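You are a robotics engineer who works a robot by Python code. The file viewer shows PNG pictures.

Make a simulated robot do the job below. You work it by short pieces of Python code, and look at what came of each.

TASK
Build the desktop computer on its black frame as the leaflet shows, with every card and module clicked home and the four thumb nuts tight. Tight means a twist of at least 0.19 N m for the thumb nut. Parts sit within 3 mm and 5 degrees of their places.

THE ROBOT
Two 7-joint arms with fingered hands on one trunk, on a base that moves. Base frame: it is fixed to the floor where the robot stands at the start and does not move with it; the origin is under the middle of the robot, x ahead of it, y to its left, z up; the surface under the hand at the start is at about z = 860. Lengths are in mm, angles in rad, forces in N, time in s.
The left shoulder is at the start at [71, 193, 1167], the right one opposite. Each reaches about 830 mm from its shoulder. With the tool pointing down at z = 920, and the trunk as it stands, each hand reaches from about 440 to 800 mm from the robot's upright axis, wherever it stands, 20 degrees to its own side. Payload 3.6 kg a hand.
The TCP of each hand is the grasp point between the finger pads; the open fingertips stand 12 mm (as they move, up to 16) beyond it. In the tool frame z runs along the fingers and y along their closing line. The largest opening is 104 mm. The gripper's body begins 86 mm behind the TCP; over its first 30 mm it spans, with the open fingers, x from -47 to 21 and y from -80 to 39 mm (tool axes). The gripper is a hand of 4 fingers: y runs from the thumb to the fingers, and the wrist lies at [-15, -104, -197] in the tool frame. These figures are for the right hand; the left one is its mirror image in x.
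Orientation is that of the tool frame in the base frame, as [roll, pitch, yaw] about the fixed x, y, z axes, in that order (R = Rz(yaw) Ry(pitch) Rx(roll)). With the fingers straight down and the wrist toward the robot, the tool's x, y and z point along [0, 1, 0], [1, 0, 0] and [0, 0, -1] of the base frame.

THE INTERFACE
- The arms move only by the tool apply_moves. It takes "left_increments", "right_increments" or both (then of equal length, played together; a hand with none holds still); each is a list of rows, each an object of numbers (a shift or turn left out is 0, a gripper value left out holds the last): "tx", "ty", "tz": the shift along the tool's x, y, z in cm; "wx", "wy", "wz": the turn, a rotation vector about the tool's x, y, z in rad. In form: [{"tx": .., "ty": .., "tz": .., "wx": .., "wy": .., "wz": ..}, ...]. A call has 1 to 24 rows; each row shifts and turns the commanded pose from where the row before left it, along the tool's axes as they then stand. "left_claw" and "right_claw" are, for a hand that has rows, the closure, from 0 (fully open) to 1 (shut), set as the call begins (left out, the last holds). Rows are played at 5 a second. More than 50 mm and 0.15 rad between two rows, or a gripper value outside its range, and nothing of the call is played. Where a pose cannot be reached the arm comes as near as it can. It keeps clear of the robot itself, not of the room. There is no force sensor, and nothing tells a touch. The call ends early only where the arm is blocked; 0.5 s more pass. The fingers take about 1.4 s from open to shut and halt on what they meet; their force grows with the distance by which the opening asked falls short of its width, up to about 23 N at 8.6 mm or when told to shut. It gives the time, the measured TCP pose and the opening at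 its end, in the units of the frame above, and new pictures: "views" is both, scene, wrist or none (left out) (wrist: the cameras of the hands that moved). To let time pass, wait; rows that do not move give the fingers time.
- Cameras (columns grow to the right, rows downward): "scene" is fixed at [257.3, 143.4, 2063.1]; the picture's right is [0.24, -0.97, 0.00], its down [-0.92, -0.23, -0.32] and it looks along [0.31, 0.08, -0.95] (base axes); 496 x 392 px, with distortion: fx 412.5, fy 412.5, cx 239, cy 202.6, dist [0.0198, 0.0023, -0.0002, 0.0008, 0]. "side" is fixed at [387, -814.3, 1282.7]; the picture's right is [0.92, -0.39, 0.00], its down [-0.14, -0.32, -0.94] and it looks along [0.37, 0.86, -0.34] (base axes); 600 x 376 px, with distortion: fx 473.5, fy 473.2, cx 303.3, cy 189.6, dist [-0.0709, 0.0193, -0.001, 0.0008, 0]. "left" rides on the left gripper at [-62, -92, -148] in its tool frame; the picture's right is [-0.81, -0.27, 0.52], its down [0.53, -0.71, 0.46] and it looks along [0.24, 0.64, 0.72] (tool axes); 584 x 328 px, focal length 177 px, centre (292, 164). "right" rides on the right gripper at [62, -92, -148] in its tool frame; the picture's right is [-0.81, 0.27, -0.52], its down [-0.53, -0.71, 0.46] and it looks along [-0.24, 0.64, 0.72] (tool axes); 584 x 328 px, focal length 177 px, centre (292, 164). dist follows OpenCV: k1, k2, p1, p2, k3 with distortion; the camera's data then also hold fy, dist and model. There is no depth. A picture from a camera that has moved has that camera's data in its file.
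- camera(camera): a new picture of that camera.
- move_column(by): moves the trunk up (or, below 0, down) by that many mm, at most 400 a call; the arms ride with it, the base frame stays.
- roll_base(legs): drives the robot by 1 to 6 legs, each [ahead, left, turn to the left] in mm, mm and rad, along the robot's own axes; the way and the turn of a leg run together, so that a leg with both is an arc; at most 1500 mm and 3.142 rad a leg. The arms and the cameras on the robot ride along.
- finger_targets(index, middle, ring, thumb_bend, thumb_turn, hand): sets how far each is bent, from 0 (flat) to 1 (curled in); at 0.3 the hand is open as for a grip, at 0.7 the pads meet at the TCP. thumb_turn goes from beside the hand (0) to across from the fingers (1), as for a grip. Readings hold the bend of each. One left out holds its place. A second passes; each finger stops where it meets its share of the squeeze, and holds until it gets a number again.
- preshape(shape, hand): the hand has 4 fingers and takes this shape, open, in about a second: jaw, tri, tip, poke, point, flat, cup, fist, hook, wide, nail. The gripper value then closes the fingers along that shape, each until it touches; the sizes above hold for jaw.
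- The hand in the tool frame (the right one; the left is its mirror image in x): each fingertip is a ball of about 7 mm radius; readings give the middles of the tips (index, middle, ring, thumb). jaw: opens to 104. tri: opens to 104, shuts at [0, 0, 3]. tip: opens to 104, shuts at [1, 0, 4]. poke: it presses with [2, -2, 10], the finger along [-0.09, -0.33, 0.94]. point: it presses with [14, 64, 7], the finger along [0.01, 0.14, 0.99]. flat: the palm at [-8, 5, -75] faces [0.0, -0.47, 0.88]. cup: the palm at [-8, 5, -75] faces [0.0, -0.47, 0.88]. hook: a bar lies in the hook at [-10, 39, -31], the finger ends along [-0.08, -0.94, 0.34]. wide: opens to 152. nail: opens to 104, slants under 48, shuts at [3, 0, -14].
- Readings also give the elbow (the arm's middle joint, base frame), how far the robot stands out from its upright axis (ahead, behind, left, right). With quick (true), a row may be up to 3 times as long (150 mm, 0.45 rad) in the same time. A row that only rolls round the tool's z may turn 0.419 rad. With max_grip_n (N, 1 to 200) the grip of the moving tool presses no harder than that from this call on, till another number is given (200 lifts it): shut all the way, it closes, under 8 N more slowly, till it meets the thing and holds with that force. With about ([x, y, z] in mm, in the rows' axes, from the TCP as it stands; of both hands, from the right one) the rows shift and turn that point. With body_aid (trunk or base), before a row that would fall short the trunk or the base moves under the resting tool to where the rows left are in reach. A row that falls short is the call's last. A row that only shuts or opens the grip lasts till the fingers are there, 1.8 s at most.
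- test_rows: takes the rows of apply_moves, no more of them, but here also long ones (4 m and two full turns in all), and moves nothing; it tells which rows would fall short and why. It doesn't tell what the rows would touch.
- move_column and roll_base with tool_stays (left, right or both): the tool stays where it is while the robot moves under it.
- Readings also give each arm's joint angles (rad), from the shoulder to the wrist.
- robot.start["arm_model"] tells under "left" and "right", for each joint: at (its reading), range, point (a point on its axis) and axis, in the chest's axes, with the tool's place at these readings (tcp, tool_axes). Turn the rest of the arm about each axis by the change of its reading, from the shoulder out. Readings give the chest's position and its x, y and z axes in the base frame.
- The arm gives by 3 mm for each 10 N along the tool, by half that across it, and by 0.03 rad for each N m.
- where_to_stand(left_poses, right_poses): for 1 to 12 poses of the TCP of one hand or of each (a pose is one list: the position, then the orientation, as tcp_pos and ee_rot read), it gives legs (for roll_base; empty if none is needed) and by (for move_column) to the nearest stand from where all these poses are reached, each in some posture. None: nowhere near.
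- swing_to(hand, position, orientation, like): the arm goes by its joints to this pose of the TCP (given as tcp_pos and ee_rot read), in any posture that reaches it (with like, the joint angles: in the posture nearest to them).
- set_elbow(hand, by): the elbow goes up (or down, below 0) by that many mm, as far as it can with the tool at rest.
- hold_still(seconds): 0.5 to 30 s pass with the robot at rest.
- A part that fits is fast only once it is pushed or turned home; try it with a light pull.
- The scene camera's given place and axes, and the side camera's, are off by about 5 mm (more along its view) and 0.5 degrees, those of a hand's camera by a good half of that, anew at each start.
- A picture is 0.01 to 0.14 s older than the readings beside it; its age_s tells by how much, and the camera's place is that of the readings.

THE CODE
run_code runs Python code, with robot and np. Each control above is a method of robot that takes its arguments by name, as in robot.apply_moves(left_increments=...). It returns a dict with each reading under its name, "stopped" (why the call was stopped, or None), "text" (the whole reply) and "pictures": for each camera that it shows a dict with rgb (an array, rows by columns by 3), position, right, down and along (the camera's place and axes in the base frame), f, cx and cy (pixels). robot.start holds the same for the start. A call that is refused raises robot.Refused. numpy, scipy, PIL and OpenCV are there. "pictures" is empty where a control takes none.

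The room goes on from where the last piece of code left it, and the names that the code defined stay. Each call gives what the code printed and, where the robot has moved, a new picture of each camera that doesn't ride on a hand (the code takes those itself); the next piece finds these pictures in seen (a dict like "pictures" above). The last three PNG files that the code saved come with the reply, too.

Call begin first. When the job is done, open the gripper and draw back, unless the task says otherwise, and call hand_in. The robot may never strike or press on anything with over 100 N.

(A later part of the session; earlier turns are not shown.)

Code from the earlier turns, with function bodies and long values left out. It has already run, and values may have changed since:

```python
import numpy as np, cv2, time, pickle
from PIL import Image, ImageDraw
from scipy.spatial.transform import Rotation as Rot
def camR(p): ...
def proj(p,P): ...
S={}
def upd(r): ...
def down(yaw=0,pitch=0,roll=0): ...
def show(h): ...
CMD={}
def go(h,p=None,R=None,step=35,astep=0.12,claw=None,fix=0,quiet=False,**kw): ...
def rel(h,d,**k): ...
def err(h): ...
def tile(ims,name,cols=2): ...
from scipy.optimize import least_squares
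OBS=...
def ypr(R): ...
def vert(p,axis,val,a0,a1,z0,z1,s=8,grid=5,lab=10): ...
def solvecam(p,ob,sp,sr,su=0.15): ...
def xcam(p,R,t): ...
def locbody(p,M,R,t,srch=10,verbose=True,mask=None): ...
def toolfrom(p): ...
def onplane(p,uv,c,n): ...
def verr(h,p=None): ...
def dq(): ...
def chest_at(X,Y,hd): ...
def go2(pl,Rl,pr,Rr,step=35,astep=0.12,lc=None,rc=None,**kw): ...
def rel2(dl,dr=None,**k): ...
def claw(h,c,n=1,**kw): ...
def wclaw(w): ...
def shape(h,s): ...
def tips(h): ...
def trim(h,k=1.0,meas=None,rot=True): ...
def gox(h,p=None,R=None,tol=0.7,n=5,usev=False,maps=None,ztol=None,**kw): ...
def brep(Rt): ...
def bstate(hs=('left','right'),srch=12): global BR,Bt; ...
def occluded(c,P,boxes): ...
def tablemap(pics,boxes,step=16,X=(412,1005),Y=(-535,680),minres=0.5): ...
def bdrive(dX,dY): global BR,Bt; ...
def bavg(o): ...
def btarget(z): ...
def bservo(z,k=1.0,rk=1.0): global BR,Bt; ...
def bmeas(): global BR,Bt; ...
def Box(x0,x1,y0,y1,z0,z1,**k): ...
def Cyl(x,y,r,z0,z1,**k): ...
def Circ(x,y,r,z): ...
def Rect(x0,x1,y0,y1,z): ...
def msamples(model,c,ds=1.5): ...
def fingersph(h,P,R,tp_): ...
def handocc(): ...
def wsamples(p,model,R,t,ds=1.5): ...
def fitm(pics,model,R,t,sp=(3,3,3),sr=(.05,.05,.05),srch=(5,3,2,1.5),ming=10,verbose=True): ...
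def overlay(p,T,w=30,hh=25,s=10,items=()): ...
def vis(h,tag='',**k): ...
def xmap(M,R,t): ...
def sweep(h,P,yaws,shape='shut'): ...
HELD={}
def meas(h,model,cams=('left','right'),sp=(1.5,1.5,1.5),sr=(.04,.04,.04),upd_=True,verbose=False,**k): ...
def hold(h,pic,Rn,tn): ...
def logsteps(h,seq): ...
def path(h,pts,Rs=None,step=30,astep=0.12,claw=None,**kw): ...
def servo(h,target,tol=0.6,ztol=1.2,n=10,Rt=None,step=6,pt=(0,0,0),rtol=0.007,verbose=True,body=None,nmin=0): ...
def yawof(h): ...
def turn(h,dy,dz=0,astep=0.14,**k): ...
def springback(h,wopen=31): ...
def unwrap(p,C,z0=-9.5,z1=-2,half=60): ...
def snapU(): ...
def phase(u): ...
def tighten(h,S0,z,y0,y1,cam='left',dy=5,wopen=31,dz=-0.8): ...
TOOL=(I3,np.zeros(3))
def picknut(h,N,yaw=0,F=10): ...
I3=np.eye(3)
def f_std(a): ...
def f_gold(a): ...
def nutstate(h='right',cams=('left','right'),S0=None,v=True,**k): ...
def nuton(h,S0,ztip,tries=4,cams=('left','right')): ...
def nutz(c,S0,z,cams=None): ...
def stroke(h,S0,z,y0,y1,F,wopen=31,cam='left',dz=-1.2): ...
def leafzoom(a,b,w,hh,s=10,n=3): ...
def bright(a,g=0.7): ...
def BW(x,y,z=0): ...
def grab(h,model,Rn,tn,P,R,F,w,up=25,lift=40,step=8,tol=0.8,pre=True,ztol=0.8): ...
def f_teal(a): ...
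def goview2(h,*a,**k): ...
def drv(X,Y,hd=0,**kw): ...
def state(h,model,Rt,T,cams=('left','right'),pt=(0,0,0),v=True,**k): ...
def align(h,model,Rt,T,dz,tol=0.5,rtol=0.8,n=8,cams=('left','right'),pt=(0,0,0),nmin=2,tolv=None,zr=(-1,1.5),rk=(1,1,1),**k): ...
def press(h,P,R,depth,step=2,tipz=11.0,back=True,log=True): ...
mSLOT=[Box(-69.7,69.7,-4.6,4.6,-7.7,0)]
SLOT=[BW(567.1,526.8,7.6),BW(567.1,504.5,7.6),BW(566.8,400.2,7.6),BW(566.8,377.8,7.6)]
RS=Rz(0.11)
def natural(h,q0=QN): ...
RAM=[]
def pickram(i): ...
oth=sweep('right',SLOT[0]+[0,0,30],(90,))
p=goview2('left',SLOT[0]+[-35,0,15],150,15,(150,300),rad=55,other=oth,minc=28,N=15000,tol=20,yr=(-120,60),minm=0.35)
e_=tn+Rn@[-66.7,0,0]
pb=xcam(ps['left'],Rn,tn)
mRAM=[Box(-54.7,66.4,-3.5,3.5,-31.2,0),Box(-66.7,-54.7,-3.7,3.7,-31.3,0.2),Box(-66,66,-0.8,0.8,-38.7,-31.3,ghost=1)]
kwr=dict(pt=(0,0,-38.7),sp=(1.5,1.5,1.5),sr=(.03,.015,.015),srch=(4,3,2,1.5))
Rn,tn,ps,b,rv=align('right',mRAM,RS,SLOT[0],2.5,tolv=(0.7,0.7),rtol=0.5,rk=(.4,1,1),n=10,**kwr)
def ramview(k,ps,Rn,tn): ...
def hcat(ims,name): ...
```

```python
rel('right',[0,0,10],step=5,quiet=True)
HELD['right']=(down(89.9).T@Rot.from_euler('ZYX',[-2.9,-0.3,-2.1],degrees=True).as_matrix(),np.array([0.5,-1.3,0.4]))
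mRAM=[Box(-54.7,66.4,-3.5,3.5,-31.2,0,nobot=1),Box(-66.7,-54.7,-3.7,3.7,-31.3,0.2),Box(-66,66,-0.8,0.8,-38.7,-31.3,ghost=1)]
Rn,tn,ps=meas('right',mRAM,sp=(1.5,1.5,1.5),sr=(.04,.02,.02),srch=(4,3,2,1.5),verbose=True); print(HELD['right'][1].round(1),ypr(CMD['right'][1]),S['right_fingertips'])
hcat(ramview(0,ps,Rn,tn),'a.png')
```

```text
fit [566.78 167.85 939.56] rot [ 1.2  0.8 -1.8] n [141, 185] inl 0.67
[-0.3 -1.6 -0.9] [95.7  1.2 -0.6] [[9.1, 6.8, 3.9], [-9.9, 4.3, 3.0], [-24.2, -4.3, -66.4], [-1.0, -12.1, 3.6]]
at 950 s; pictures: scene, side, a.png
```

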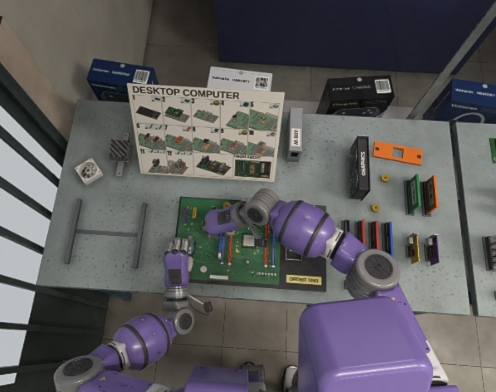

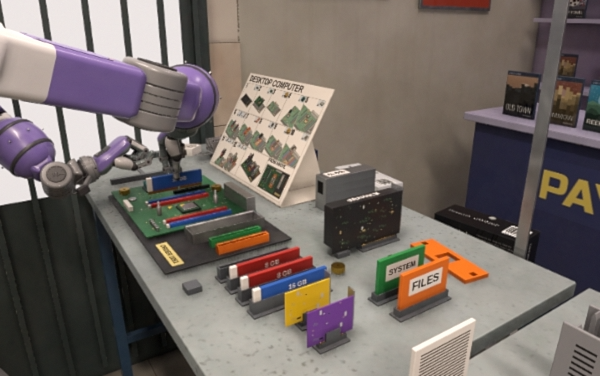

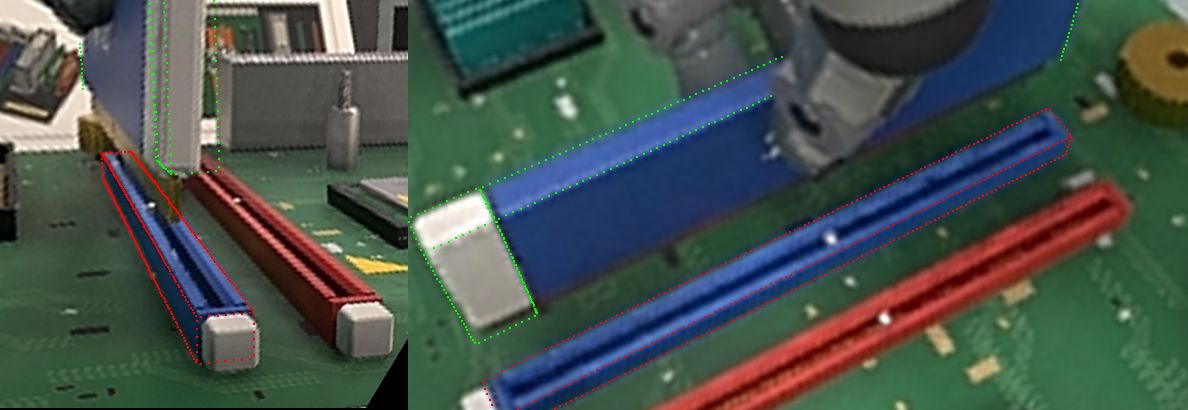

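```python
lib16 = r'''
def faceid(p,uv,model,R,t):
    d=np.c_[(uv.reshape(-1,2)-[p['cx'],p['cy']])/p['f'],np.ones(uv.size//2)]@camR(p); dw=d/np.linalg.norm(d,axis=1)[:,None]; D=dw@R; c=(p['position']-t)@R
    D=np.where(np.abs(D)<1e-9,1e-9,D); bt=np.full(len(D),1e9); fid=np.full(len(D),-1)
    for k,m in enumerate(model):
        if m['t']=='box':
            t1=(m['lo']-c)/D;t2=(m['hi']-c)/D;tn=np.minimum(t1,t2);ax=tn.argmax(1);tn=tn.max(1);tf=np.maximum(t1,t2).min(1); ok=(tn<tf)&(tn>0)&(tn<bt); bt[ok]=tn[ok]; fid[ok]=(k*3+ax)[ok]
        elif m['t']=='cyl':
            o=c[:2]-m['c'];a=(D[:,:2]**2).sum(1);b=D[:,:2]@o;ds=b*b-a*(o@o-m['r']**2);sq=np.sqrt(np.maximum(ds,0));z1=(m['z0']-c[2])/D[:,2];z2=(m['z1']-c[2])/D[:,2]
            zn=np.minimum(z1,z2);tn=np.maximum((-b-sq)/a,zn);tf=np.minimum((-b+sq)/a,np.maximum(z1,z2)); ok=(ds>0)&(tn<tf)&(tn>0)&(tn<bt); bt[ok]=tn[ok]; fid[ok]=(k*3+np.where(zn>=tn,2,0))[ok]
        else:
            tn=(m['z']-c[2])/D[:,2]-0.3;q=c[:2]+D[:,:2]*(tn+.3)[:,None]
            ok=(np.linalg.norm(q-m['c'],axis=1)<m['r']) if m['t']=='circ' else ((q[:,0]>m['b'][0])&(q[:,0]<m['b'][1])&(q[:,1]>m['b'][2])&(q[:,1]<m['b'][3]))
            ok&=(tn<bt)&(tn>0); bt[ok]=tn[ok]; fid[ok]=k*3+2
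    for C,r in p.get('occ',[]):
        V=C-p['position'];s=dw@V.T;d2=(V*V).sum(1)[None]-s*s; fid[((d2<r[None]**2)&(s<bt[:,None]+2)&(s>0)).any(1)]=-2
    return fid.reshape(uv.shape[:-1])
def cfeat(a):
    a=a.astype(np.float32); s=a.sum(2)+40
    return np.dstack([np.log(s)*30,(a[...,0]-a[...,1])/s*220,(a[...,2]-(a[...,0]+a[...,1])/2)/s*220]).astype(np.float32)
def fit2(pics,model,R,t,sp=(1.5,1.5,1.5),sr=(.03,.03,.03),srch=(3,2.5,2,1.5),ming=6,verbose=True,lam=0.9,**_):
    R00,t00=R.copy(),np.array(t,float); x=np.zeros(6); sg=np.maximum(np.r_[sp,sr].astype(float),1e-5)
    def pz(x): return Rot.from_rotvec(x[3:]*sg[3:]).as_matrix()@R00,t00+x[:3]*sg[:3]
    F=[cfeat(p['rgb']) for p in pics]
    for s0 in srch:
        R,t=pz(x); obs=[]
        for p,Fi in zip(pics,F):
            P,T=wsamples(p,model,R,t,1.2)
            if len(P)<3: continue
            W=P@R.T+t;uv=proj(p,W);tg=proj(p,W+0.5*T@R.T)-uv;ln=np.linalg.norm(tg,axis=1)+1e-9;tg/=ln[:,None];nr=np.c_[-tg[:,1],tg[:,0]]
            s=max(1.5,s0*min(2,177/np.median((W-p['position'])@p['along'])))
            lo=np.maximum(uv.min(0).astype(int)-2,0);hi=np.minimum(uv.max(0).astype(int)+3,[584,328]); gu,gv=np.meshgrid(np.arange(lo[0],hi[0]),np.arange(lo[1],hi[1])); fm=faceid(p,np.stack([gu,gv],-1).astype(float),model,R,t); col={}
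            for f in np.unique(fm):
                if f<0 or model[f//3].get('nocol'): continue
                m=(fm==f).astype(np.uint8); e=cv2.erode(m,np.ones((3,3),np.uint8))>0; e=e if e.sum()>6 else m>0
                if e.sum()>=4: col[f]=np.median(Fi[gv[e],gu[e]],0)
            fa=faceid(p,uv-1.2*nr,model,R,t);fb=faceid(p,uv+1.2*nr,model,R,t)
            n=int(np.ceil(s*4)); a=np.arange(-n-7,n+8)*.25; G=0
            for o in(-.6,0,.6):
                Q=(uv[:,None]+a[None,:,None]*nr[:,None]+o*tg[:,None]).astype(np.float32); G=G+cv2.remap(Fi,Q[...,0],Q[...,1],cv2.INTER_LINEAR)/3
            j=np.arange(7,len(a)-7); A=sum(G[:,j-k] for k in(3,4,5,6,7))/5;B=sum(G[:,j+k] for k in(3,4,5,6,7))/5; g=np.linalg.norm(G[:,j+2]-G[:,j-2],axis=2); a=a[j]
            sc=np.minimum(np.linalg.norm(A-B,axis=2),35); known=np.zeros(len(P),bool)
            for f,c in col.items():
                for ff,V in((fa,A),(fb,B)):
                    k=ff==f; sc[k]-=lam*np.linalg.norm(V[k]-c,axis=2)*np.where((fa[k]>=0)&(fb[k]>=0),.6,1)[:,None]; known|=k
            pk=np.zeros_like(g,bool);pk[:,1:-1]=(g[:,1:-1]>=g[:,:-2])&(g[:,1:-1]>=g[:,2:])&(g[:,1:-1]>ming*.6)
            sc=np.where(pk,sc-4*(a/s)**2,-99);jj=sc.argmax(1);m=sc.max(1);ok=(m>0)&known&(fa!=fb)&(fa!=-2)&(fb!=-2)
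            obs.append((p,P[ok],(uv+a[jj][:,None]*nr)[ok],nr[ok],np.clip(m[ok]/15,.1,1)*np.minimum(ln[ok]*2,1)))
        def res(x):
            R,t=pz(x); return np.concatenate([((proj(p,P@R.T+t)-uv)*nr).sum(1) for p,P,uv,nr,w in obs])
        if not obs: print('fit2: nothing seen'); return R00,t00
        w0=np.concatenate([o[4] for o in obs]); w=w0
        for it in range(4):
            x=least_squares(lambda x:np.r_[res(x)*np.sqrt(w)/1.0,x],x,max_nfev=5).x; e=res(x); w=w0/(1+(e/max(.5,s0/3))**2)**2
    R,t=pz(x); global LASTFIT; LASTFIT=(np.abs(e)<.6).mean() if len(e) else 0
    if verbose: print('fit',t.round(2),'rot',Rot.from_matrix(R).as_euler('ZYX',degrees=True).round(1),'n',[len(o[1]) for o in obs],'inl',round(LASTFIT,2))
    return R,t
ANCH={}
def anchor(h): ANCH[h]=HELD[h]
def meas(h,model,cams=('left','right'),sp=(1.2,1.2,1.2),sr=(.03,.03,.03),verbose=False,**k):
    ps={c:vis(c) for c in set(cams)|{h}}; P,R=ps[h]['tool']; Ri,ti=HELD[h]
    if h in ANCH:
        Ra,ta=ANCH[h]; ti=(ti+ta)/2; Ri=Rot.from_matrix(np.array([Ri,Ra])).mean().as_matrix()
    Rn,tn=fit2([ps[c] for c in cams],model,R@Ri,P+R@ti,sp=sp,sr=sr,verbose=verbose,**k)
    HELD[h]=(R.T@Rn,R.T@(tn-P)); return Rn,tn,ps
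def hold(h,pic,Rn,tn): P,R=pic['tool']; HELD[h]=(R.T@Rn,R.T@(tn-P)); ANCH[h]=HELD[h]
'''
open('lib16.py','w').write(lib16); exec(lib16)
mRAM=[Box(-54.7,66.4,-3.5,3.5,-31.2,0),Box(-66.7,-54.7,-3.7,3.7,-31.3,0.2),Box(-66,66,-0.8,0.8,-38.7,-31.3)]
t=time.time()
for d in([0,0,0],[1,1.5,0],[-1,-1.5,1],[0,2,-1]):
    R2,t2=fit2(list(ps.values()),mRAM,Rn,tn+d,sr=(.04,.02,.02))
print(time.time()-t)
hcat(ramview(0,ps,R2,t2),'a.png')
```

```text
fit [566.89 167.09 940.33] rot [ 0.3 -0.   3.2] n [376, 401] inl 0.7
fit [566.92 167.1  940.32] rot [0.3 0.  3.3] n [375, 401] inl 0.68
fit [566.9  167.04 940.46] rot [ 0.3 -0.   3.2] n [372, 398] inl 0.65
fit [566.92 167.16 940.27] rot [0.3 0.  3.2] n [375, 401] inl 0.66
1.2409400939941406
at 950 s; pictures: a.png
```

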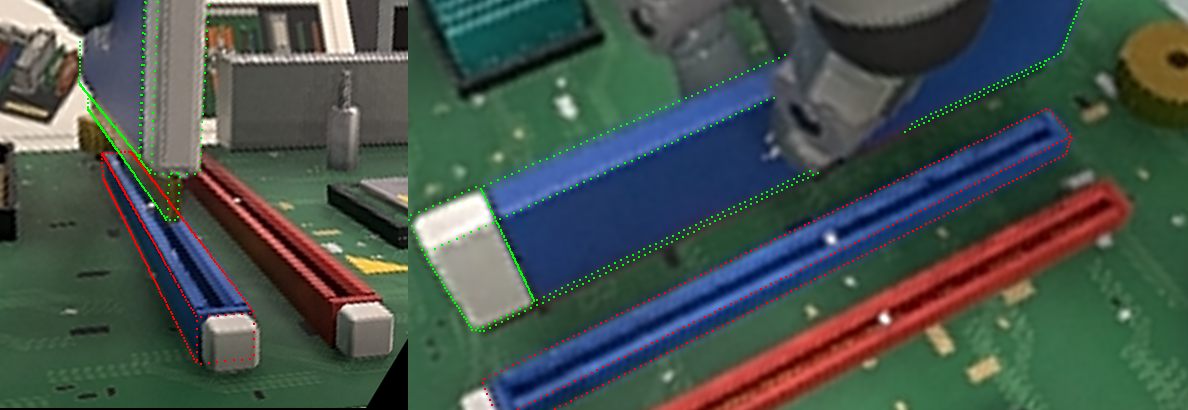

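```python
hold('right',ps['right'],R2,t2)
kwr=dict(pt=(0,0,-38.7),sp=(1.5,1.5,1.5),sr=(.05,.02,.03))
def inhand(h): return np.r_[HELD[h][1],Rot.from_matrix(down(90)@HELD[h][0]).as_rotvec(degrees=True)].round(1)
for i in range(6):
    P=CMD['right'][0]; path('right',[P+[0,0,2.5],P],step=6)
    if i>=3: upd(robot.hold_still(seconds=1.5))
    Rn,tn,ps,b,rv=state('right',mRAM,RS,SLOT[0],v=False,**kwr); print(b.round(1),rv.round(1),inhand('right'),round(LASTFIT,2),S['right_width'])
```

```text
[ 1.9  6.5 14.5] [3.6 0.  0. ] [-2.4 -2.1 -0.3  2.4  0.5 -5.8] 0.79 2.1
[ 2.6  7.5 14.2] [3.3 0.  0.1] [-1.8 -2.9 -2.3  2.2  0.3 -5.8] 0.68 2.1
[ 1.1  6.4 14.7] [3.1 0.6 1. ] [-3.5 -2.3 -1.3  2.1  1.1 -4.9] 0.77 1.6
[ 3.2  6.7 13.1] [1.3 0.4 3. ] [-2.2 -1.3 -0.1  0.1  1.  -2.9] 0.71 0.6
[ 3.8  5.6 13.5] [ 1.4 -1.   1.4] [-1.5 -1.8 -0.2  0.2 -0.4 -4.3] 0.78 1.9
[ 4.   5.5 13.9] [ 1.2 -1.2  1.4] [-1.3 -2.1  0.6 -0.  -0.6 -4.4] 0.78 1.9
at 959 s; pictures: scene, side
```

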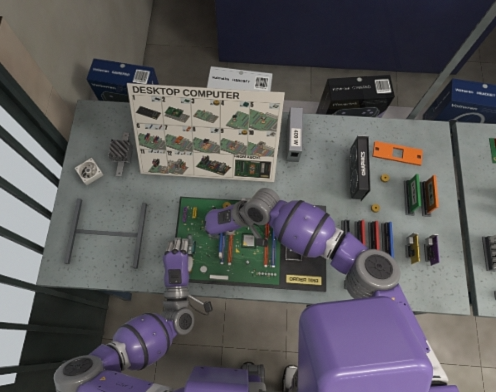

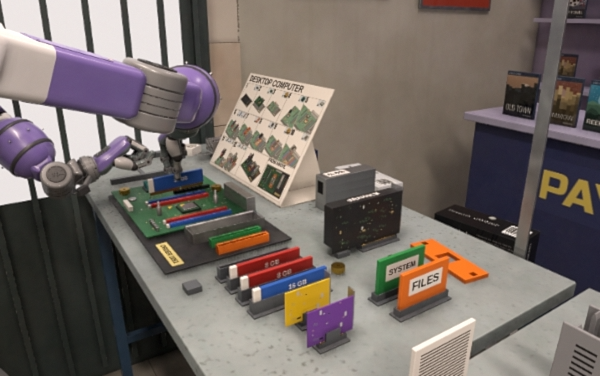

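```python
def hover(h,model,Rt,T,dz,ends,tolx,toly,n=10,pt=(0,0,0),rtol=(3,1.2),cams=('left','right'),rk=(.6,.8,.8),**k):
    "hover with the part as feedback until all given points lie within tolerance of their places"
    offs=[];L=[];pt=np.array(pt,float)
    for i in range(n+1):
        Rn,tn,ps,b,rv=state(h,model,Rt,T,cams,pt,v=False,**k); a=HELD[h][1]+HELD[h][0]@pt
        E=np.array([b+(Rn-Rt)@np.array(e,float) for e in ends]); L.append(np.r_[b-[0,0,dz],rv].round(1))
        if i==1 and np.linalg.norm(L[0][:3])>6: offs=[]
        offs.append(b+T-CMD[h][0]-CMD[h][1]@a)
        ok=np.abs(E[:,0]).max()<tolx and np.abs(E[:,1]).max()<toly and -1.3<b[2]-dz<2 and abs(rv[0])<rtol[0] and abs(rv[1])<rtol[1] and LASTFIT>0.5
        if ok or i==n: break
        d=-np.radians(rv)*(1 if i==0 else np.array(rk)); Rc=Rot.from_rotvec(d).as_matrix()@CMD[h][1]
        pc=T+[0,0,dz]-np.mean(offs[-5:],0)-Rc@a
        if np.linalg.norm(pc-CMD[h][0])<2: path(h,[pc+[0,0,2],pc],[Rc,Rc],step=6)
        else: path(h,[np.r_[pc[:2],max(pc[2],min(CMD[h][0][2],pc[2]+8))],pc],[Rc,Rc],step=8)
    print('hover',ok,len(L),*L[-2:],round(LASTFIT,2)); return ok,Rn,tn,ps,b,rv
ENDS=[(-66,0,0),(66,0,0)]
ok,Rn,tn,ps,b,rv=hover('right',mRAM,RS,SLOT[0],2.6,ENDS,0.8,1.1,**kwr)
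if ok:
    rel('right',[0,0,-5.5],step=3,quiet=True); Rn,tn,ps,b,rv=state('right',mRAM[:2],RS,SLOT[0],**kwr)
hcat(ramview(0,ps,Rn,tn),'a.png')
```

```text
hover True 2 [ 4.   5.5 11.3  1.2 -1.2  1.4] [-0.3 -0.3  0.5  0.1 -0.   0.1] 0.71
d [0.3 0.4 0.6] rot [ 0.8 -0.4  0.2] in tool [-1.7 -2.  -0.9] err [ 0.3 -3.  -0.5] w 1.9
at 961 s; pictures: scene, side, a.png
```

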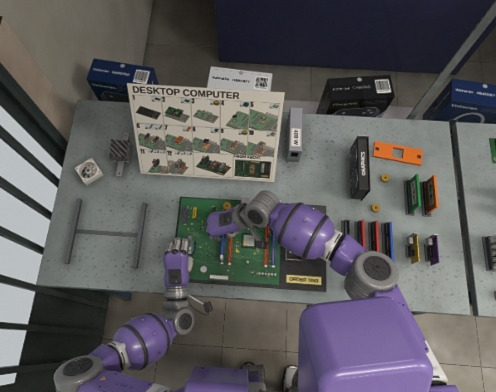

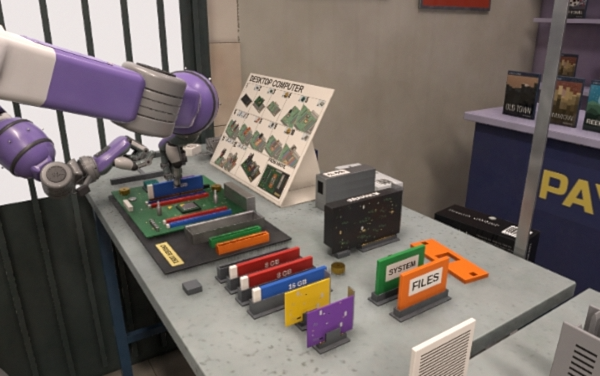

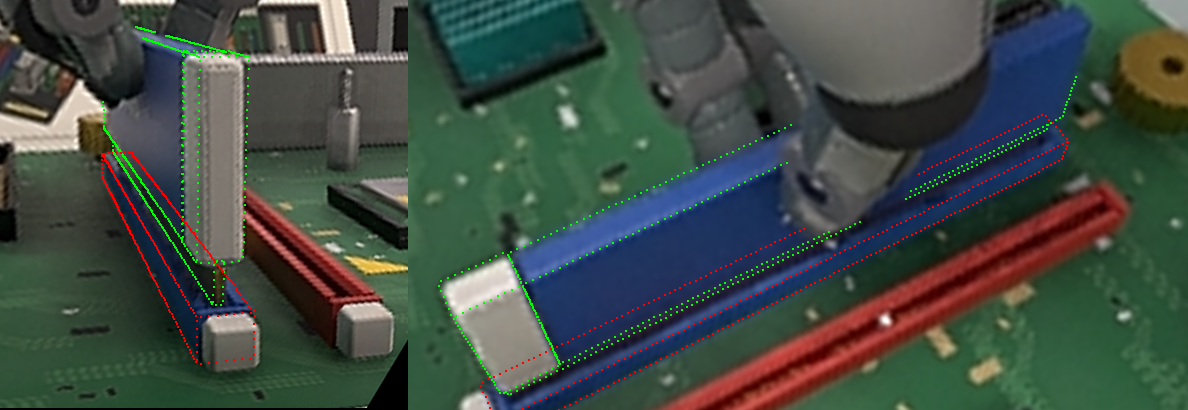

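```python
for i in range(2):
    rel('right',[0,0,-2.5],step=3,quiet=True); Rn,tn,ps,b,rv=state('right',mRAM[:2],RS,SLOT[0],**kwr)
hcat(ramview(0,ps,Rn,tn),'a.png')
```

```text
d [ 0.4  0.4 -0.1] rot [-1.  -0.4  0.3] in tool [-3.7 -1.8 -2.3] err [-1.6 -2.3 -0. ] w 1.9
d [ 0.3  0.4 -0.8] rot [-2.4 -0.3  0.2] in tool [-1.5 -2.5 -1.6] err [ 0.5 -0.4  2.5] w 1.9
at 962 s; pictures: scene, side, a.png
```

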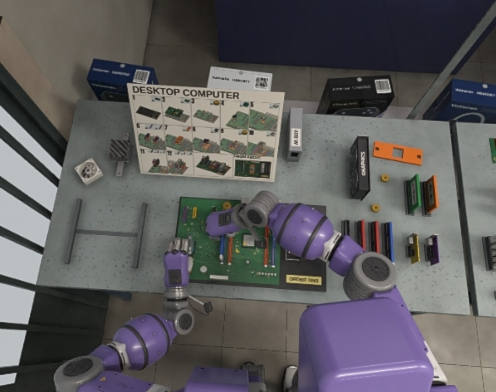

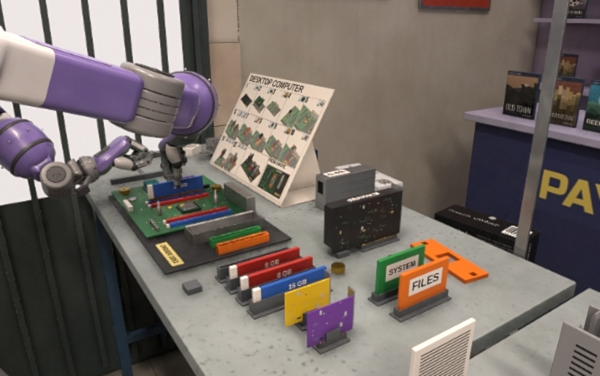

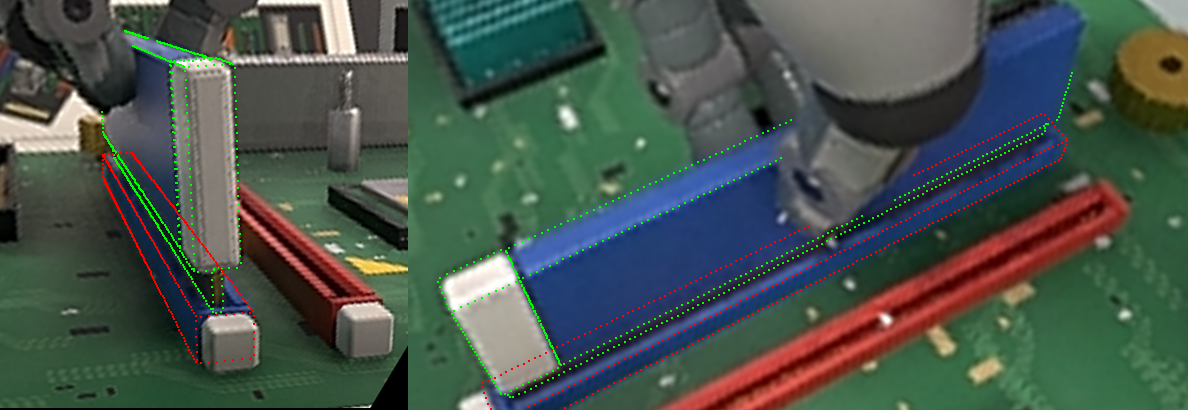

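```python
Rs,ts=fit2([ps['left']],mSLOT,RS,SLOT[1],sp=(.3,1,.5),sr=(0,0,.003)); print(ts-SLOT[1], ps['left']['n'], ps['left']['d'].round(4))
for d in([0,-1.5,0.5],[0,-1,0]):
    rel('right',d,step=3,quiet=True); Rn,tn,ps,b,rv=state('right',mRAM[:2],RS,SLOT[0],**kwr)
hcat(ramview(0,ps,Rn,tn),'a.png')
```

```text
fit [566.24 139.12 886.72] rot [ 0.1 -0.  -0. ] n [189] inl 0.22
[-0.08543687 -0.22179951 -0.580475  ] 56 [-0.6874  0.7879 -0.3254 -0.0006 -0.0011 -0.0002]
d [ 0.4  0.4 -1.1] rot [-0.1 -0.6  0.3] in tool [-1.5 -1.1 -3.5] err [ 0.5 -2.  -0.2] w 1.9
d [ 0.4  0.2 -1.1] rot [ 0.3 -0.7  0.3] in tool [-1.2 -1.  -3.5] err [ 0.7 -1.4 -0.3] w 2.4
at 963 s; pictures: scene, side, a.png
```

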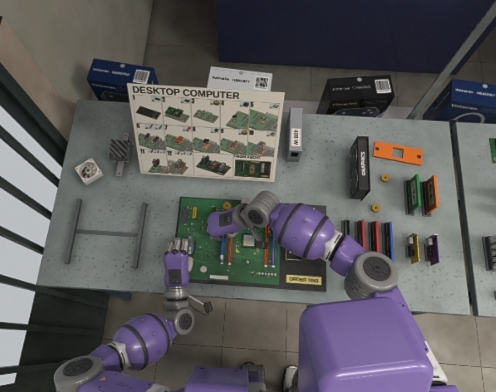

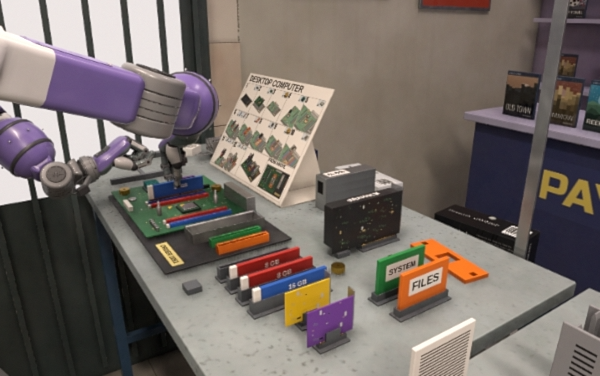

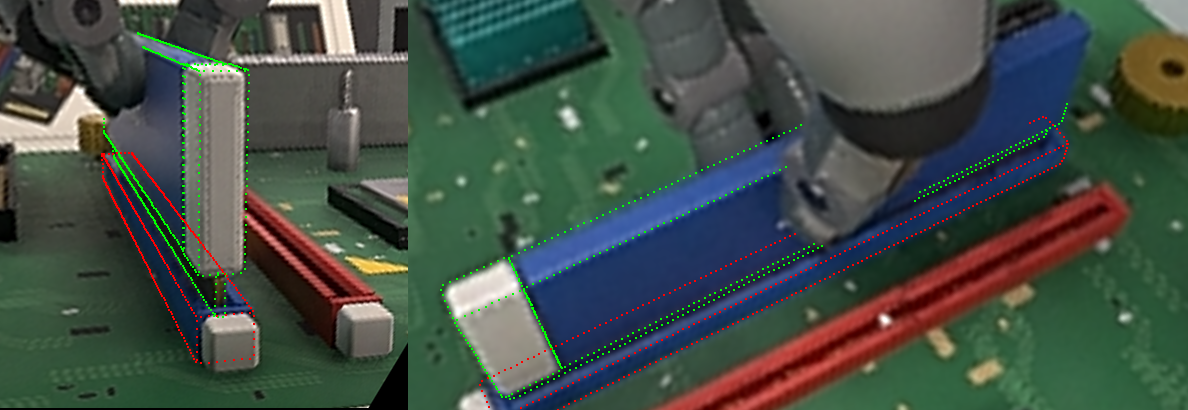

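```python
claw('right',1,max_grip_n=20)
for d in([-2.5,0.5,0],[0,0,-3],[0,0,-3]):
    rel('right',d,step=3,quiet=True); Rn,tn,ps,b,rv=state('right',mRAM[:2],RS,SLOT[0],**kwr)
hcat(ramview(0,ps,Rn,tn),'a.png')
```

```text
d [ 0.4  0.2 -1.2] rot [ 1.3 -0.8  0.3] in tool [-1.3 -1.  -2.1] err [ 3.1 -2.6  1.1] w 1.8
d [ 0.4 -0.3 -2. ] rot [ 1.  -1.1  0.2] in tool [-3.4 -1.8 -2.9] err [ 0.6 -2.3  2.5] w 1.9
d [ 0.3 -0.1 -5.5] rot [ 0.5 -0.6  0.2] in tool [-2.1 -3.3 -2.4] err [ 2.2 -0.1  2.4] w 2.0
at 965 s; pictures: scene, side, a.png
```

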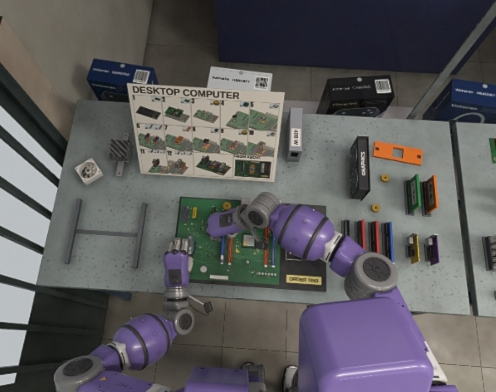

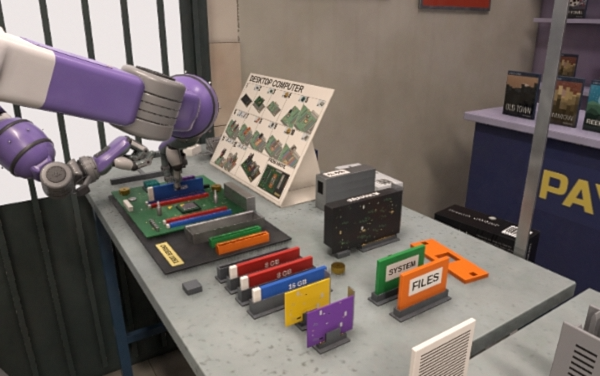

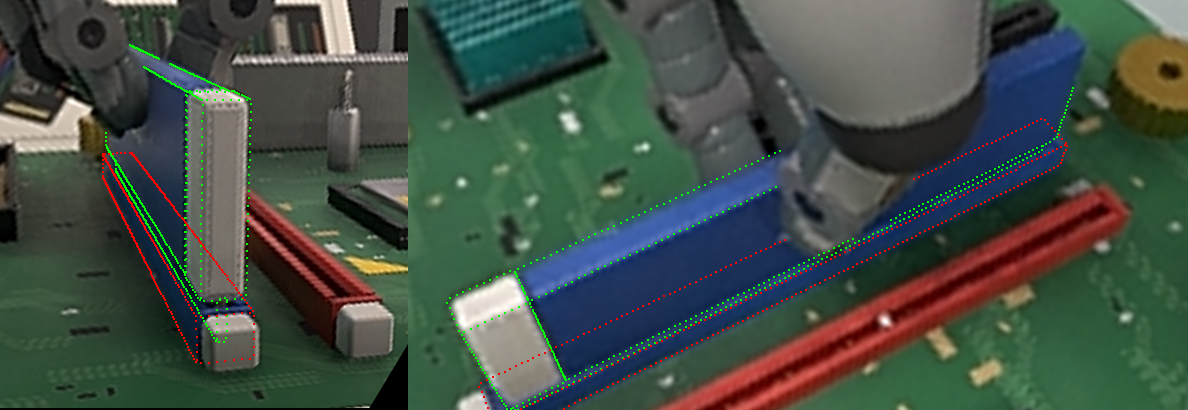

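```python
rel('right',[-1,0,2],quiet=True); claw('right',wclaw(16)); rel('right',[0,0,28],step=8,quiet=True)
def seat(model,Rt,T,pt,guess,cams=('left','right'),**k):
    ps={c:vis(c) for c in cams}; Rn,tn=fit2(list(ps.values()),model,Rt,T-Rt@np.array(pt,float)+[0,0,guess],sp=(1,1,2),sr=(.02,.02,.01),verbose=False,**k)
    b=tn+Rn@np.array(pt,float)-T; print('seat',b.round(2),Rot.from_matrix(Rn@Rt.T).as_rotvec(degrees=True).round(2),round(LASTFIT,2)); return Rn,tn,ps,b
Rn,tn,ps,b=seat(mRAM[:2],RS,SLOT[0],(0,0,-38.7),-5.5)
claw('right',1,max_grip_n=8); print(S['right_fingertips'])
ty=np.array(S['right_fingertips'])[[0,1,3],1].mean()
for dx in(30,-30):
    press('right',tn+[dx,-ty,0],down(90),[0,4,8,11]); Rn,tn,ps,b=seat(mRAM[:2],RS,SLOT[0],(0,0,-38.7),b[2]-.5)
hcat(ramview(0,ps,Rn,tn),'a.png')
```

```text
seat [ 0.49 -0.43 -5.31] [ 2.14 -0.76  0.08] 0.84
[[9.0, 5.4, 4.2], [-8.5, 3.7, 3.9], [-25.1, -6.8, -56.0], [0.0, -3.2, 3.4]]
(0, 0.6, 0.6, [4.2, 4.5, 2.9])
(4, 0.0, 4.0, [3.4, 3.2, 2.9])
(8, 0.0, 8.0, [3.0, 3.2, 2.9])
(11, -0.2, 10.8, [3.3, 3.2, 2.9])
seat [ 0.65 -0.16 -5.97] [ 0.56 -0.25  0.02] 0.88
(0, 1.0, 1.0, [4.4, 3.7, 2.9])
(4, 1.9, 5.9, [3.2, 3.1, 2.9])
(8, -0.0, 8.0, [3.2, 3.1, 2.9])
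(11, 0.3, 11.3, [2.9, 3.1, 2.9])
seat [ 0.25  0.02 -6.03] [-1.77 -0.05  0.  ] 0.83
at 981 s; pictures: scene, side, a.png
```

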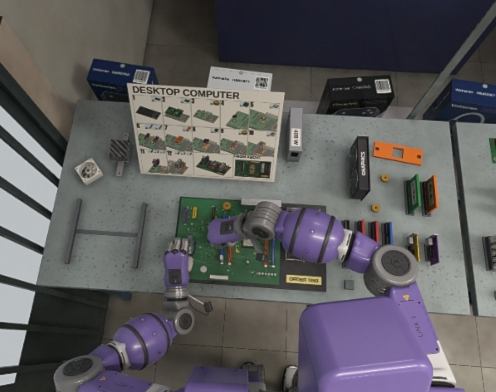

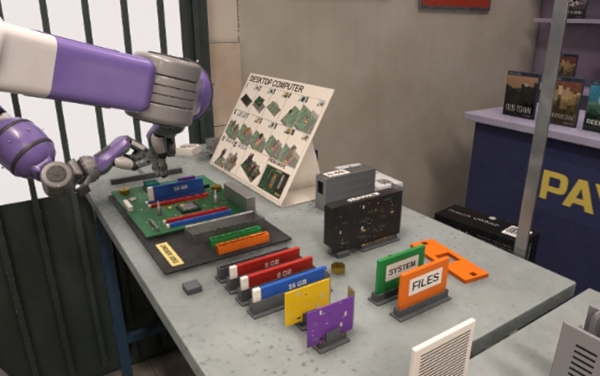

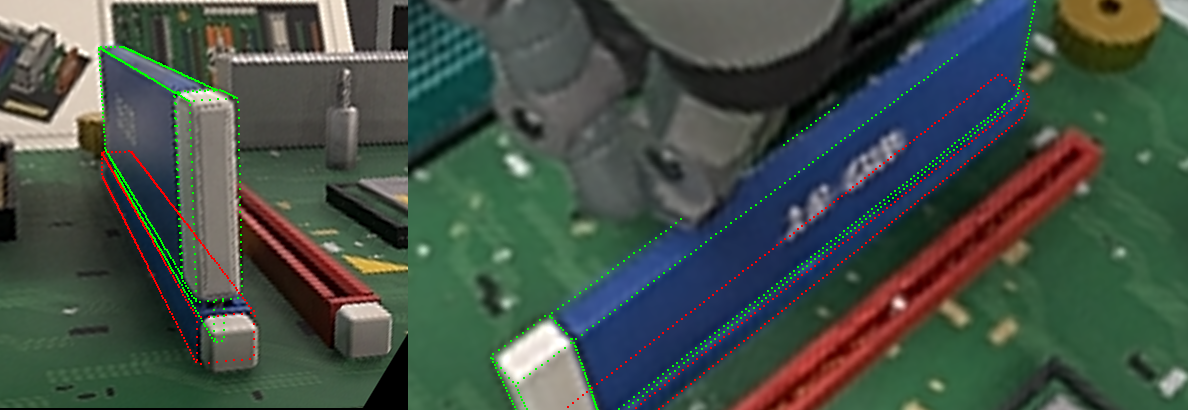

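```python
press('right',np.r_[SLOT[0][0],SLOT[0][1]-ty-0.3,tn[2]],down(90),[4,10,15]); Rn,tn,ps,b=seat(mRAM[:2],RS,SLOT[0],(0,0,-38.7),-6)
def pulltest(h,P,R,w,F,up,fn):
    claw(h,wclaw(w)); go(h,P+[0,0,15],R,quiet=True); trim(h,.7); go(h,P,R,step=6,quiet=True); claw(h,1,max_grip_n=F); e0=err(h)[2]
    for u in up:
        go(h,P+[0,0,u],quiet=True); print('up',u,'lag',round(err(h)[2]-e0,1),end=' '); fn()
    claw(h,wclaw(w)); go(h,P+[0,0,35],step=8,quiet=True)
pulltest('right',tn+[0,0.5,-1.5],down(90),18,12,[1.5,3],lambda:seat(mRAM[:2],RS,SLOT[0],(0,0,-38.7),-6))
Rn,tn,ps,b=seat(mRAM[:2],RS,SLOT[0],(0,0,-38.7),-6)
```

```text
(4, 1.1, 5.1, [3.5, 3.1, 2.9])
(10, 0.9, 10.9, [3.5, 3.1, 2.9])
(15, -0.5, 14.5, [2.3, 3.0, 2.9])
seat [ 0.27 -0.08 -6.05] [-3.29 -0.06 -0.06] 0.85
up 1.5 lag -1.3 seat [ 0.4  -0.26 -5.75] [-2.88 -0.28 -0.05] 0.8
up 3 lag -2.6 seat [ 0.44 -0.25 -5.71] [-2.81 -0.37 -0.03] 0.83
seat [ 0.45 -0.16 -5.7 ] [-2.58 -0.26 -0.03] 0.85
at 995 s; pictures: scene, side
```

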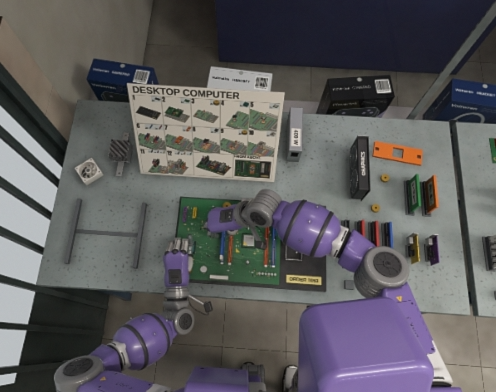

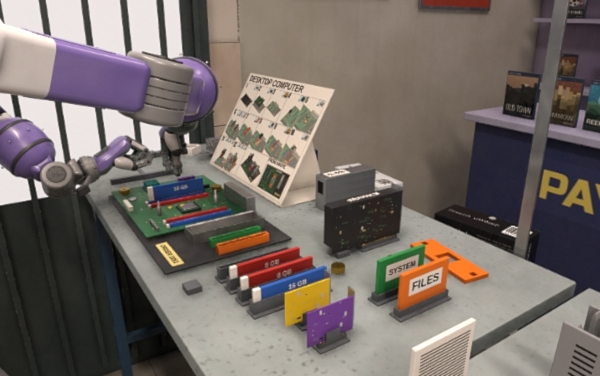

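```python
def straighten(h,model,Rt,T,pt,depth,H,P,R,w,F=20,push=6,cams=('left','right'),tol=0.8):
    "P: grasp point; H: its height over the pivot"
    claw(h,wclaw(w)); go(h,P+[0,0,15],R,quiet=True); trim(h,.7); go(h,P,R,step=6,quiet=True); claw(h,1,max_grip_n=F); rel(h,[0,0,-push],step=3,quiet=True)
    for i in range(4):
        Rn,tn,ps,b=seat(model,Rt,T,pt,depth,cams); rx=Rot.from_matrix(Rn@Rt.T).as_rotvec()[0]
        if abs(rx)<np.radians(tol): break
        rel(h,[0,rx*H*1.1,0],quiet=True)
    claw(h,wclaw(w)); rel(h,[0,0,push+30],step=10,quiet=True)
    return seat(model,Rt,T,pt,depth,cams)
Rn,tn,ps,b=straighten('right',mRAM[:2],RS,SLOT[0],(0,0,-38.7),-6,33,SLOT[0]+[0.3,1.5,31.5],down(90),18)
```

```text
seat [ 0.43 -0.16 -5.77] [-3.42 -0.27 -0.21] 0.83
seat [ 0.36 -0.13 -5.94] [-1.4  -0.16 -0.03] 0.84
seat [ 0.34 -0.15 -5.95] [-1.41 -0.16 -0.06] 0.82
seat [ 0.43 -0.14 -5.98] [ 0.61 -0.26  0.04] 0.85
seat [ 0.45 -0.37 -5.87] [ 3.01 -0.22  0.06] 0.83
at 1003 s; pictures: scene, side
```

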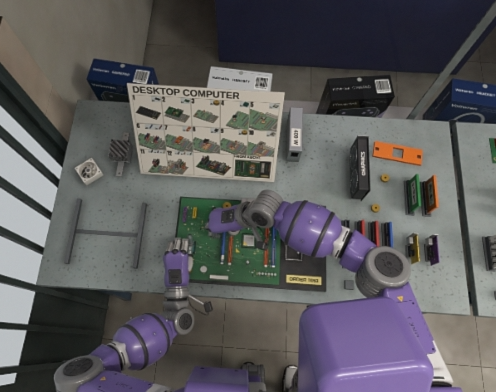

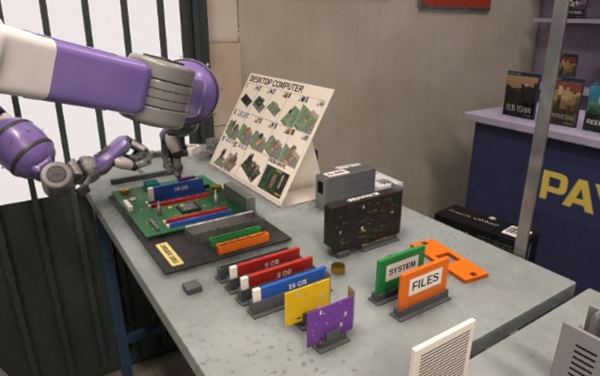

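```python
Rn,tn,ps,b=straighten('right',mRAM[:2],RS,SLOT[0],(0,0,-38.7),-6,33,SLOT[0]+[0.3,0.8,31.5],down(90),16,F=4,push=0,tol=1.0)
OBS['ramA']=(498,634,156,167,860,921)
mRAMtop=[Box(-54.7,66.4,-3.5,3.5,-17,0,nobot=1),Box(-66.7,-54.7,-3.7,3.7,-17,0.2,nobot=1)]
def grab(h,model,Rn,tn,P,R,F,w,up=25,lift=40,step=8,tol=0.8,pre=True,ztol=0.8,model2=None):
    P=np.array(P,float)
    if pre: go(h,P+[0,0,up],R,claw=wclaw(w),step=20,quiet=True); trim(h,.6)
    go(h,P+[0,0,3],R,step=8,quiet=True)
    servo(h,P,body=TOOL,Rt=R,tol=tol,ztol=ztol,n=4,rtol=0.012)
    claw(h,1,max_grip_n=F); upd(robot.hold_still(seconds=0.5)); p=vis(h); print('w',S[h+'_width'],np.array(S[h+'_fingertips'])[[0,1,3]].ravel())
    Rn,tn=fit2([p],model,Rn,tn,sp=(1.5,1.5,.05),sr=(.01,.01,.02)); hold(h,p,Rn,tn)
    if lift:
        rel(h,[0,0,lift],step=step,quiet=True); Rn,tn,ps=meas(h,model2 or model,[h],sp=(.7,.7,.5),sr=(.03,.02,.04),verbose=True); print('in tool',HELD[h][1].round(1),'w',S[h+'_width']); p=ps[h]
    return Rn,tn,p
def pickram(i,F=16):
    t_=np.array([579.5,RAM[i][1][1],903.8]); go('right',np.r_[CMD['right'][0][:2],985],quiet=True); go('right',[t_[0],t_[1],985],down(90),claw=wclaw(22),quiet=True); trim('right',.8)
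    return grab('right',mRAMtop,I3,t_,t_+[0,1.0,-1.0],down(90),F,22,up=22,lift=55,step=6,tol=1.2,model2=mRAM)
def overslot(k):
    go('right',np.r_[CMD['right'][0][:2],985],quiet=True); go('right',np.r_[SLOT[k][:2],985],down(90),quiet=True); trim('right'); go('right',SLOT[k]+[0,1.5,58],step=10,quiet=True); trim('right',.6)
    Rn,tn,ps=meas('right',mRAM,sp=(1.5,1.5,1.5),sr=(.06,.02,.04),srch=(4,3,2,1.5),verbose=True); anchor('right'); print(inhand('right')); return Rn,tn,ps
pickram(1); Rn,tn,ps=overslot(1); hcat(ramview(1,ps,Rn,tn),'a.png')
```

```text
seat [ 0.31 -0.22 -6.08] [ 1.44 -0.13  0.17] 0.76
seat [ 0.31 -0.16 -6.05] [ 1.5  -0.09  0.14] 0.78
seat [ 0.34 -0.1  -5.98] [ 0.52 -0.17  0.11] 0.82
seat [ 0.38 -0.19 -5.81] [ 0.44 -0.18  0.02] 0.9
servo 2 [ 1.3 -2.7  1.8] [-0.2  0.2 -0.3] rot [-2. -2.  4.]
w 2.4 [  8.4   6.2   3.6  -9.3   6.3   3.    0.2 -10.4   2.4]
fit [ 580.33 -240.54  903.8 ] rot [ 0.1 -0.1 -0. ] n [144] inl 0.94
fit [ 579.93 -240.33  960.72] rot [ 1.6 -0.8 -1.3] n [319] inl 0.72
in tool [-0.3 -1.4 -0.4] w 2.3
fit [567.74 136.95 944.7 ] rot [ 1.9 -1.5 -0.4] n [245, 347] inl 0.72
[-0.4 -1.4 -0.7 -0.2 -1.4  1.5]
at 1024 s; pictures: scene, side, a.png
```

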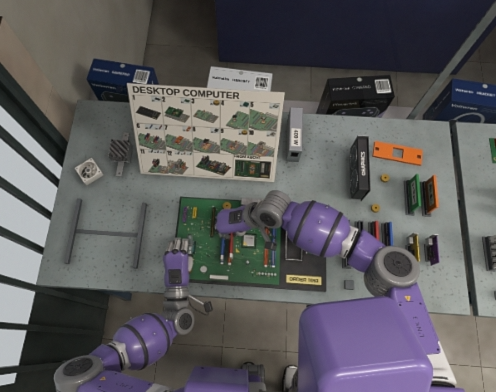

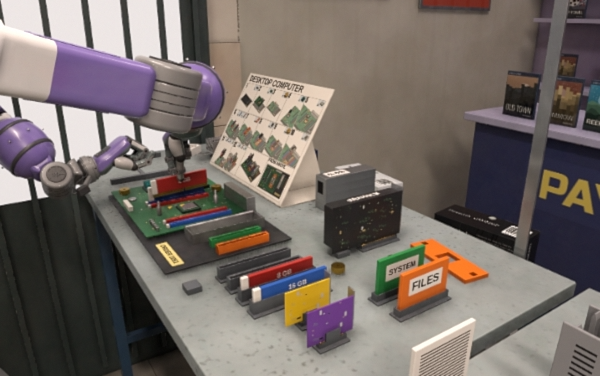

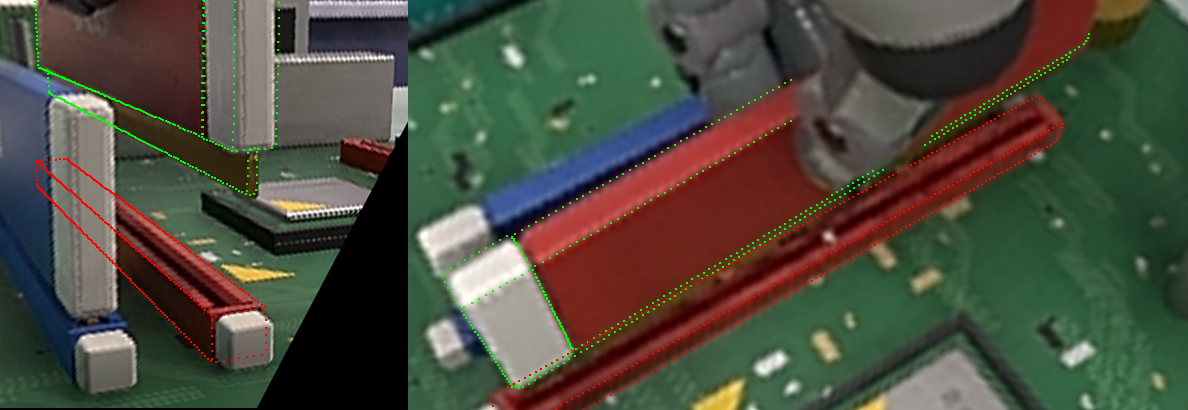

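```python
def insert(h,model,model2,Rt,T,ends,kw,goal=-4.5,tolx=0.8,toly=1.0,maxlag=7,tries=3,dz=2.6,step=2.5,rtol=(3,1.2)):
    for k in range(tries):
        ok,Rn,tn,ps,b,rv=hover(h,model,Rt,T,dz,ends,tolx,toly,rtol=rtol,**kw); z0=CMD[h][0][2]-b[2]
        if not ok: return False,Rn,tn,ps
        rel(h,[0,0,-(b[2]+2.2)],step=3,quiet=True)
        for i in range(10):
            Rn,tn,ps,b,rv=state(h,model2,Rt,T,**kw); E=np.array([b+(Rn-Rt)@np.array(e,float) for e in ends]); lag=b[2]-(CMD[h][0][2]-z0)
            if b[2]<goal: return True,Rn,tn,ps
            if (np.abs(E[:,1]).max()>1.3 or abs(b[0])>1.2) and E[:,2].max()>-1.5: print('off the groove'); break
            if lag>maxlag: print('stuck, lag',lag.round(1)); return False,Rn,tn,ps
            rel(h,[0,np.clip(np.radians(rv[0])*15,-1,1),-step],step=3,quiet=True)
        go(h,np.r_[CMD[h][0][:2],z0+dz+1],step=4,quiet=True)
    return False,Rn,tn,ps
CO=np.array([0.35,-0.15,0])
ok,Rn,tn,ps=insert('right',mRAM,mRAM[:2],RS,SLOT[1]+CO,ENDS,kwr); print(ok)
hcat(ramview(1,ps,Rn,tn),'a.png')
```

```text
hover True 4 [-0.6  0.1 -2.2 -0.6  1.2 -0.3] [-0.2 -0.3  1.7  0.6 -0.8  0.5] 0.62
d [-0.   0.   0.4] rot [ 0.7 -1.2 -0.2] in tool [-1.4 -0.5 -1.6] err [ 0.1 -1.9  0.6] w 2.4
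d [ 0.  -0.3  0.2] rot [ 0.6 -1.5 -0.5] in tool [-1.7 -0.5 -2.1] err [-0.3 -2.3  2.4] w 2.4
d [ 0.1 -0.1  0.1] rot [ 0.6 -1.6 -0.3] in tool [-0.5 -1.9 -1.1] err [ 1.  -1.   5.8] w 2.6
stuck, lag 7.3
False
at 1029 s; pictures: scene, side, a.png
```

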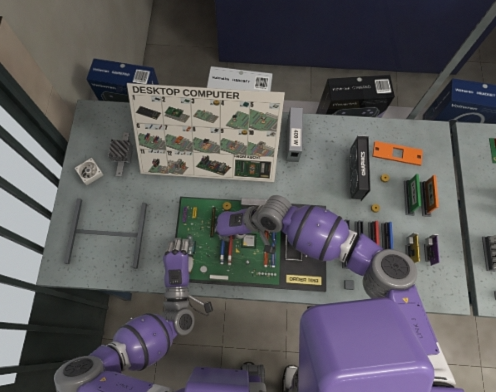

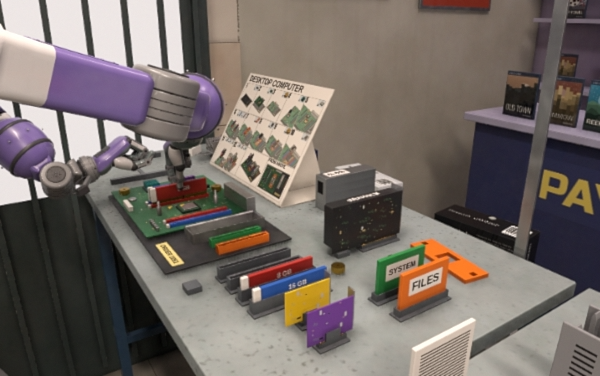

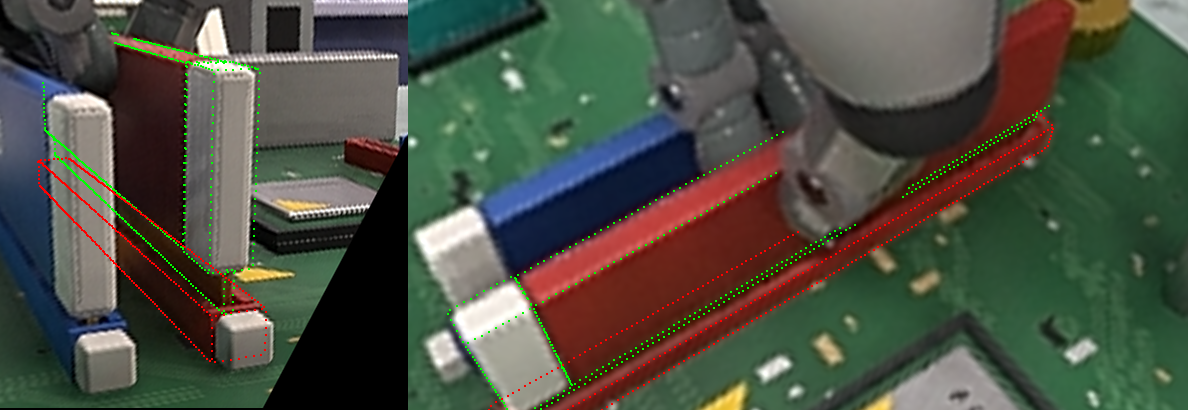

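```python
print(tips('right'),ps['right']['tool'][0].round(1))
Rb,tb=fit2([ps['left']],mRAM[:2],RS,SLOT[0]+[0.35,-0.15,32.7],sp=(.3,.5,.5),sr=(.03,.005,.003))
hcat([overlay(ps['left'],[560,148,920],40,30,10,[(mRAM,Rn,tn),(mRAM[:2],Rb,tb)]),overlay(ps['right'],[600,140,910],45,40,7.5,[(mRAM,Rn,tn)])],'a.png')
```

```text
[[557.5 146.8 920.3]
 [572.5 146.9 921.7]
 [590.7 134.3 988.2]
 [564.9 131.3 921.5]] [565.2 140.6 925.1]
fit [566.59 161.33 920.14] rot [ 0.1  0.1 -0. ] n [269] inl 0.79
at 1029 s; pictures: a.png
```

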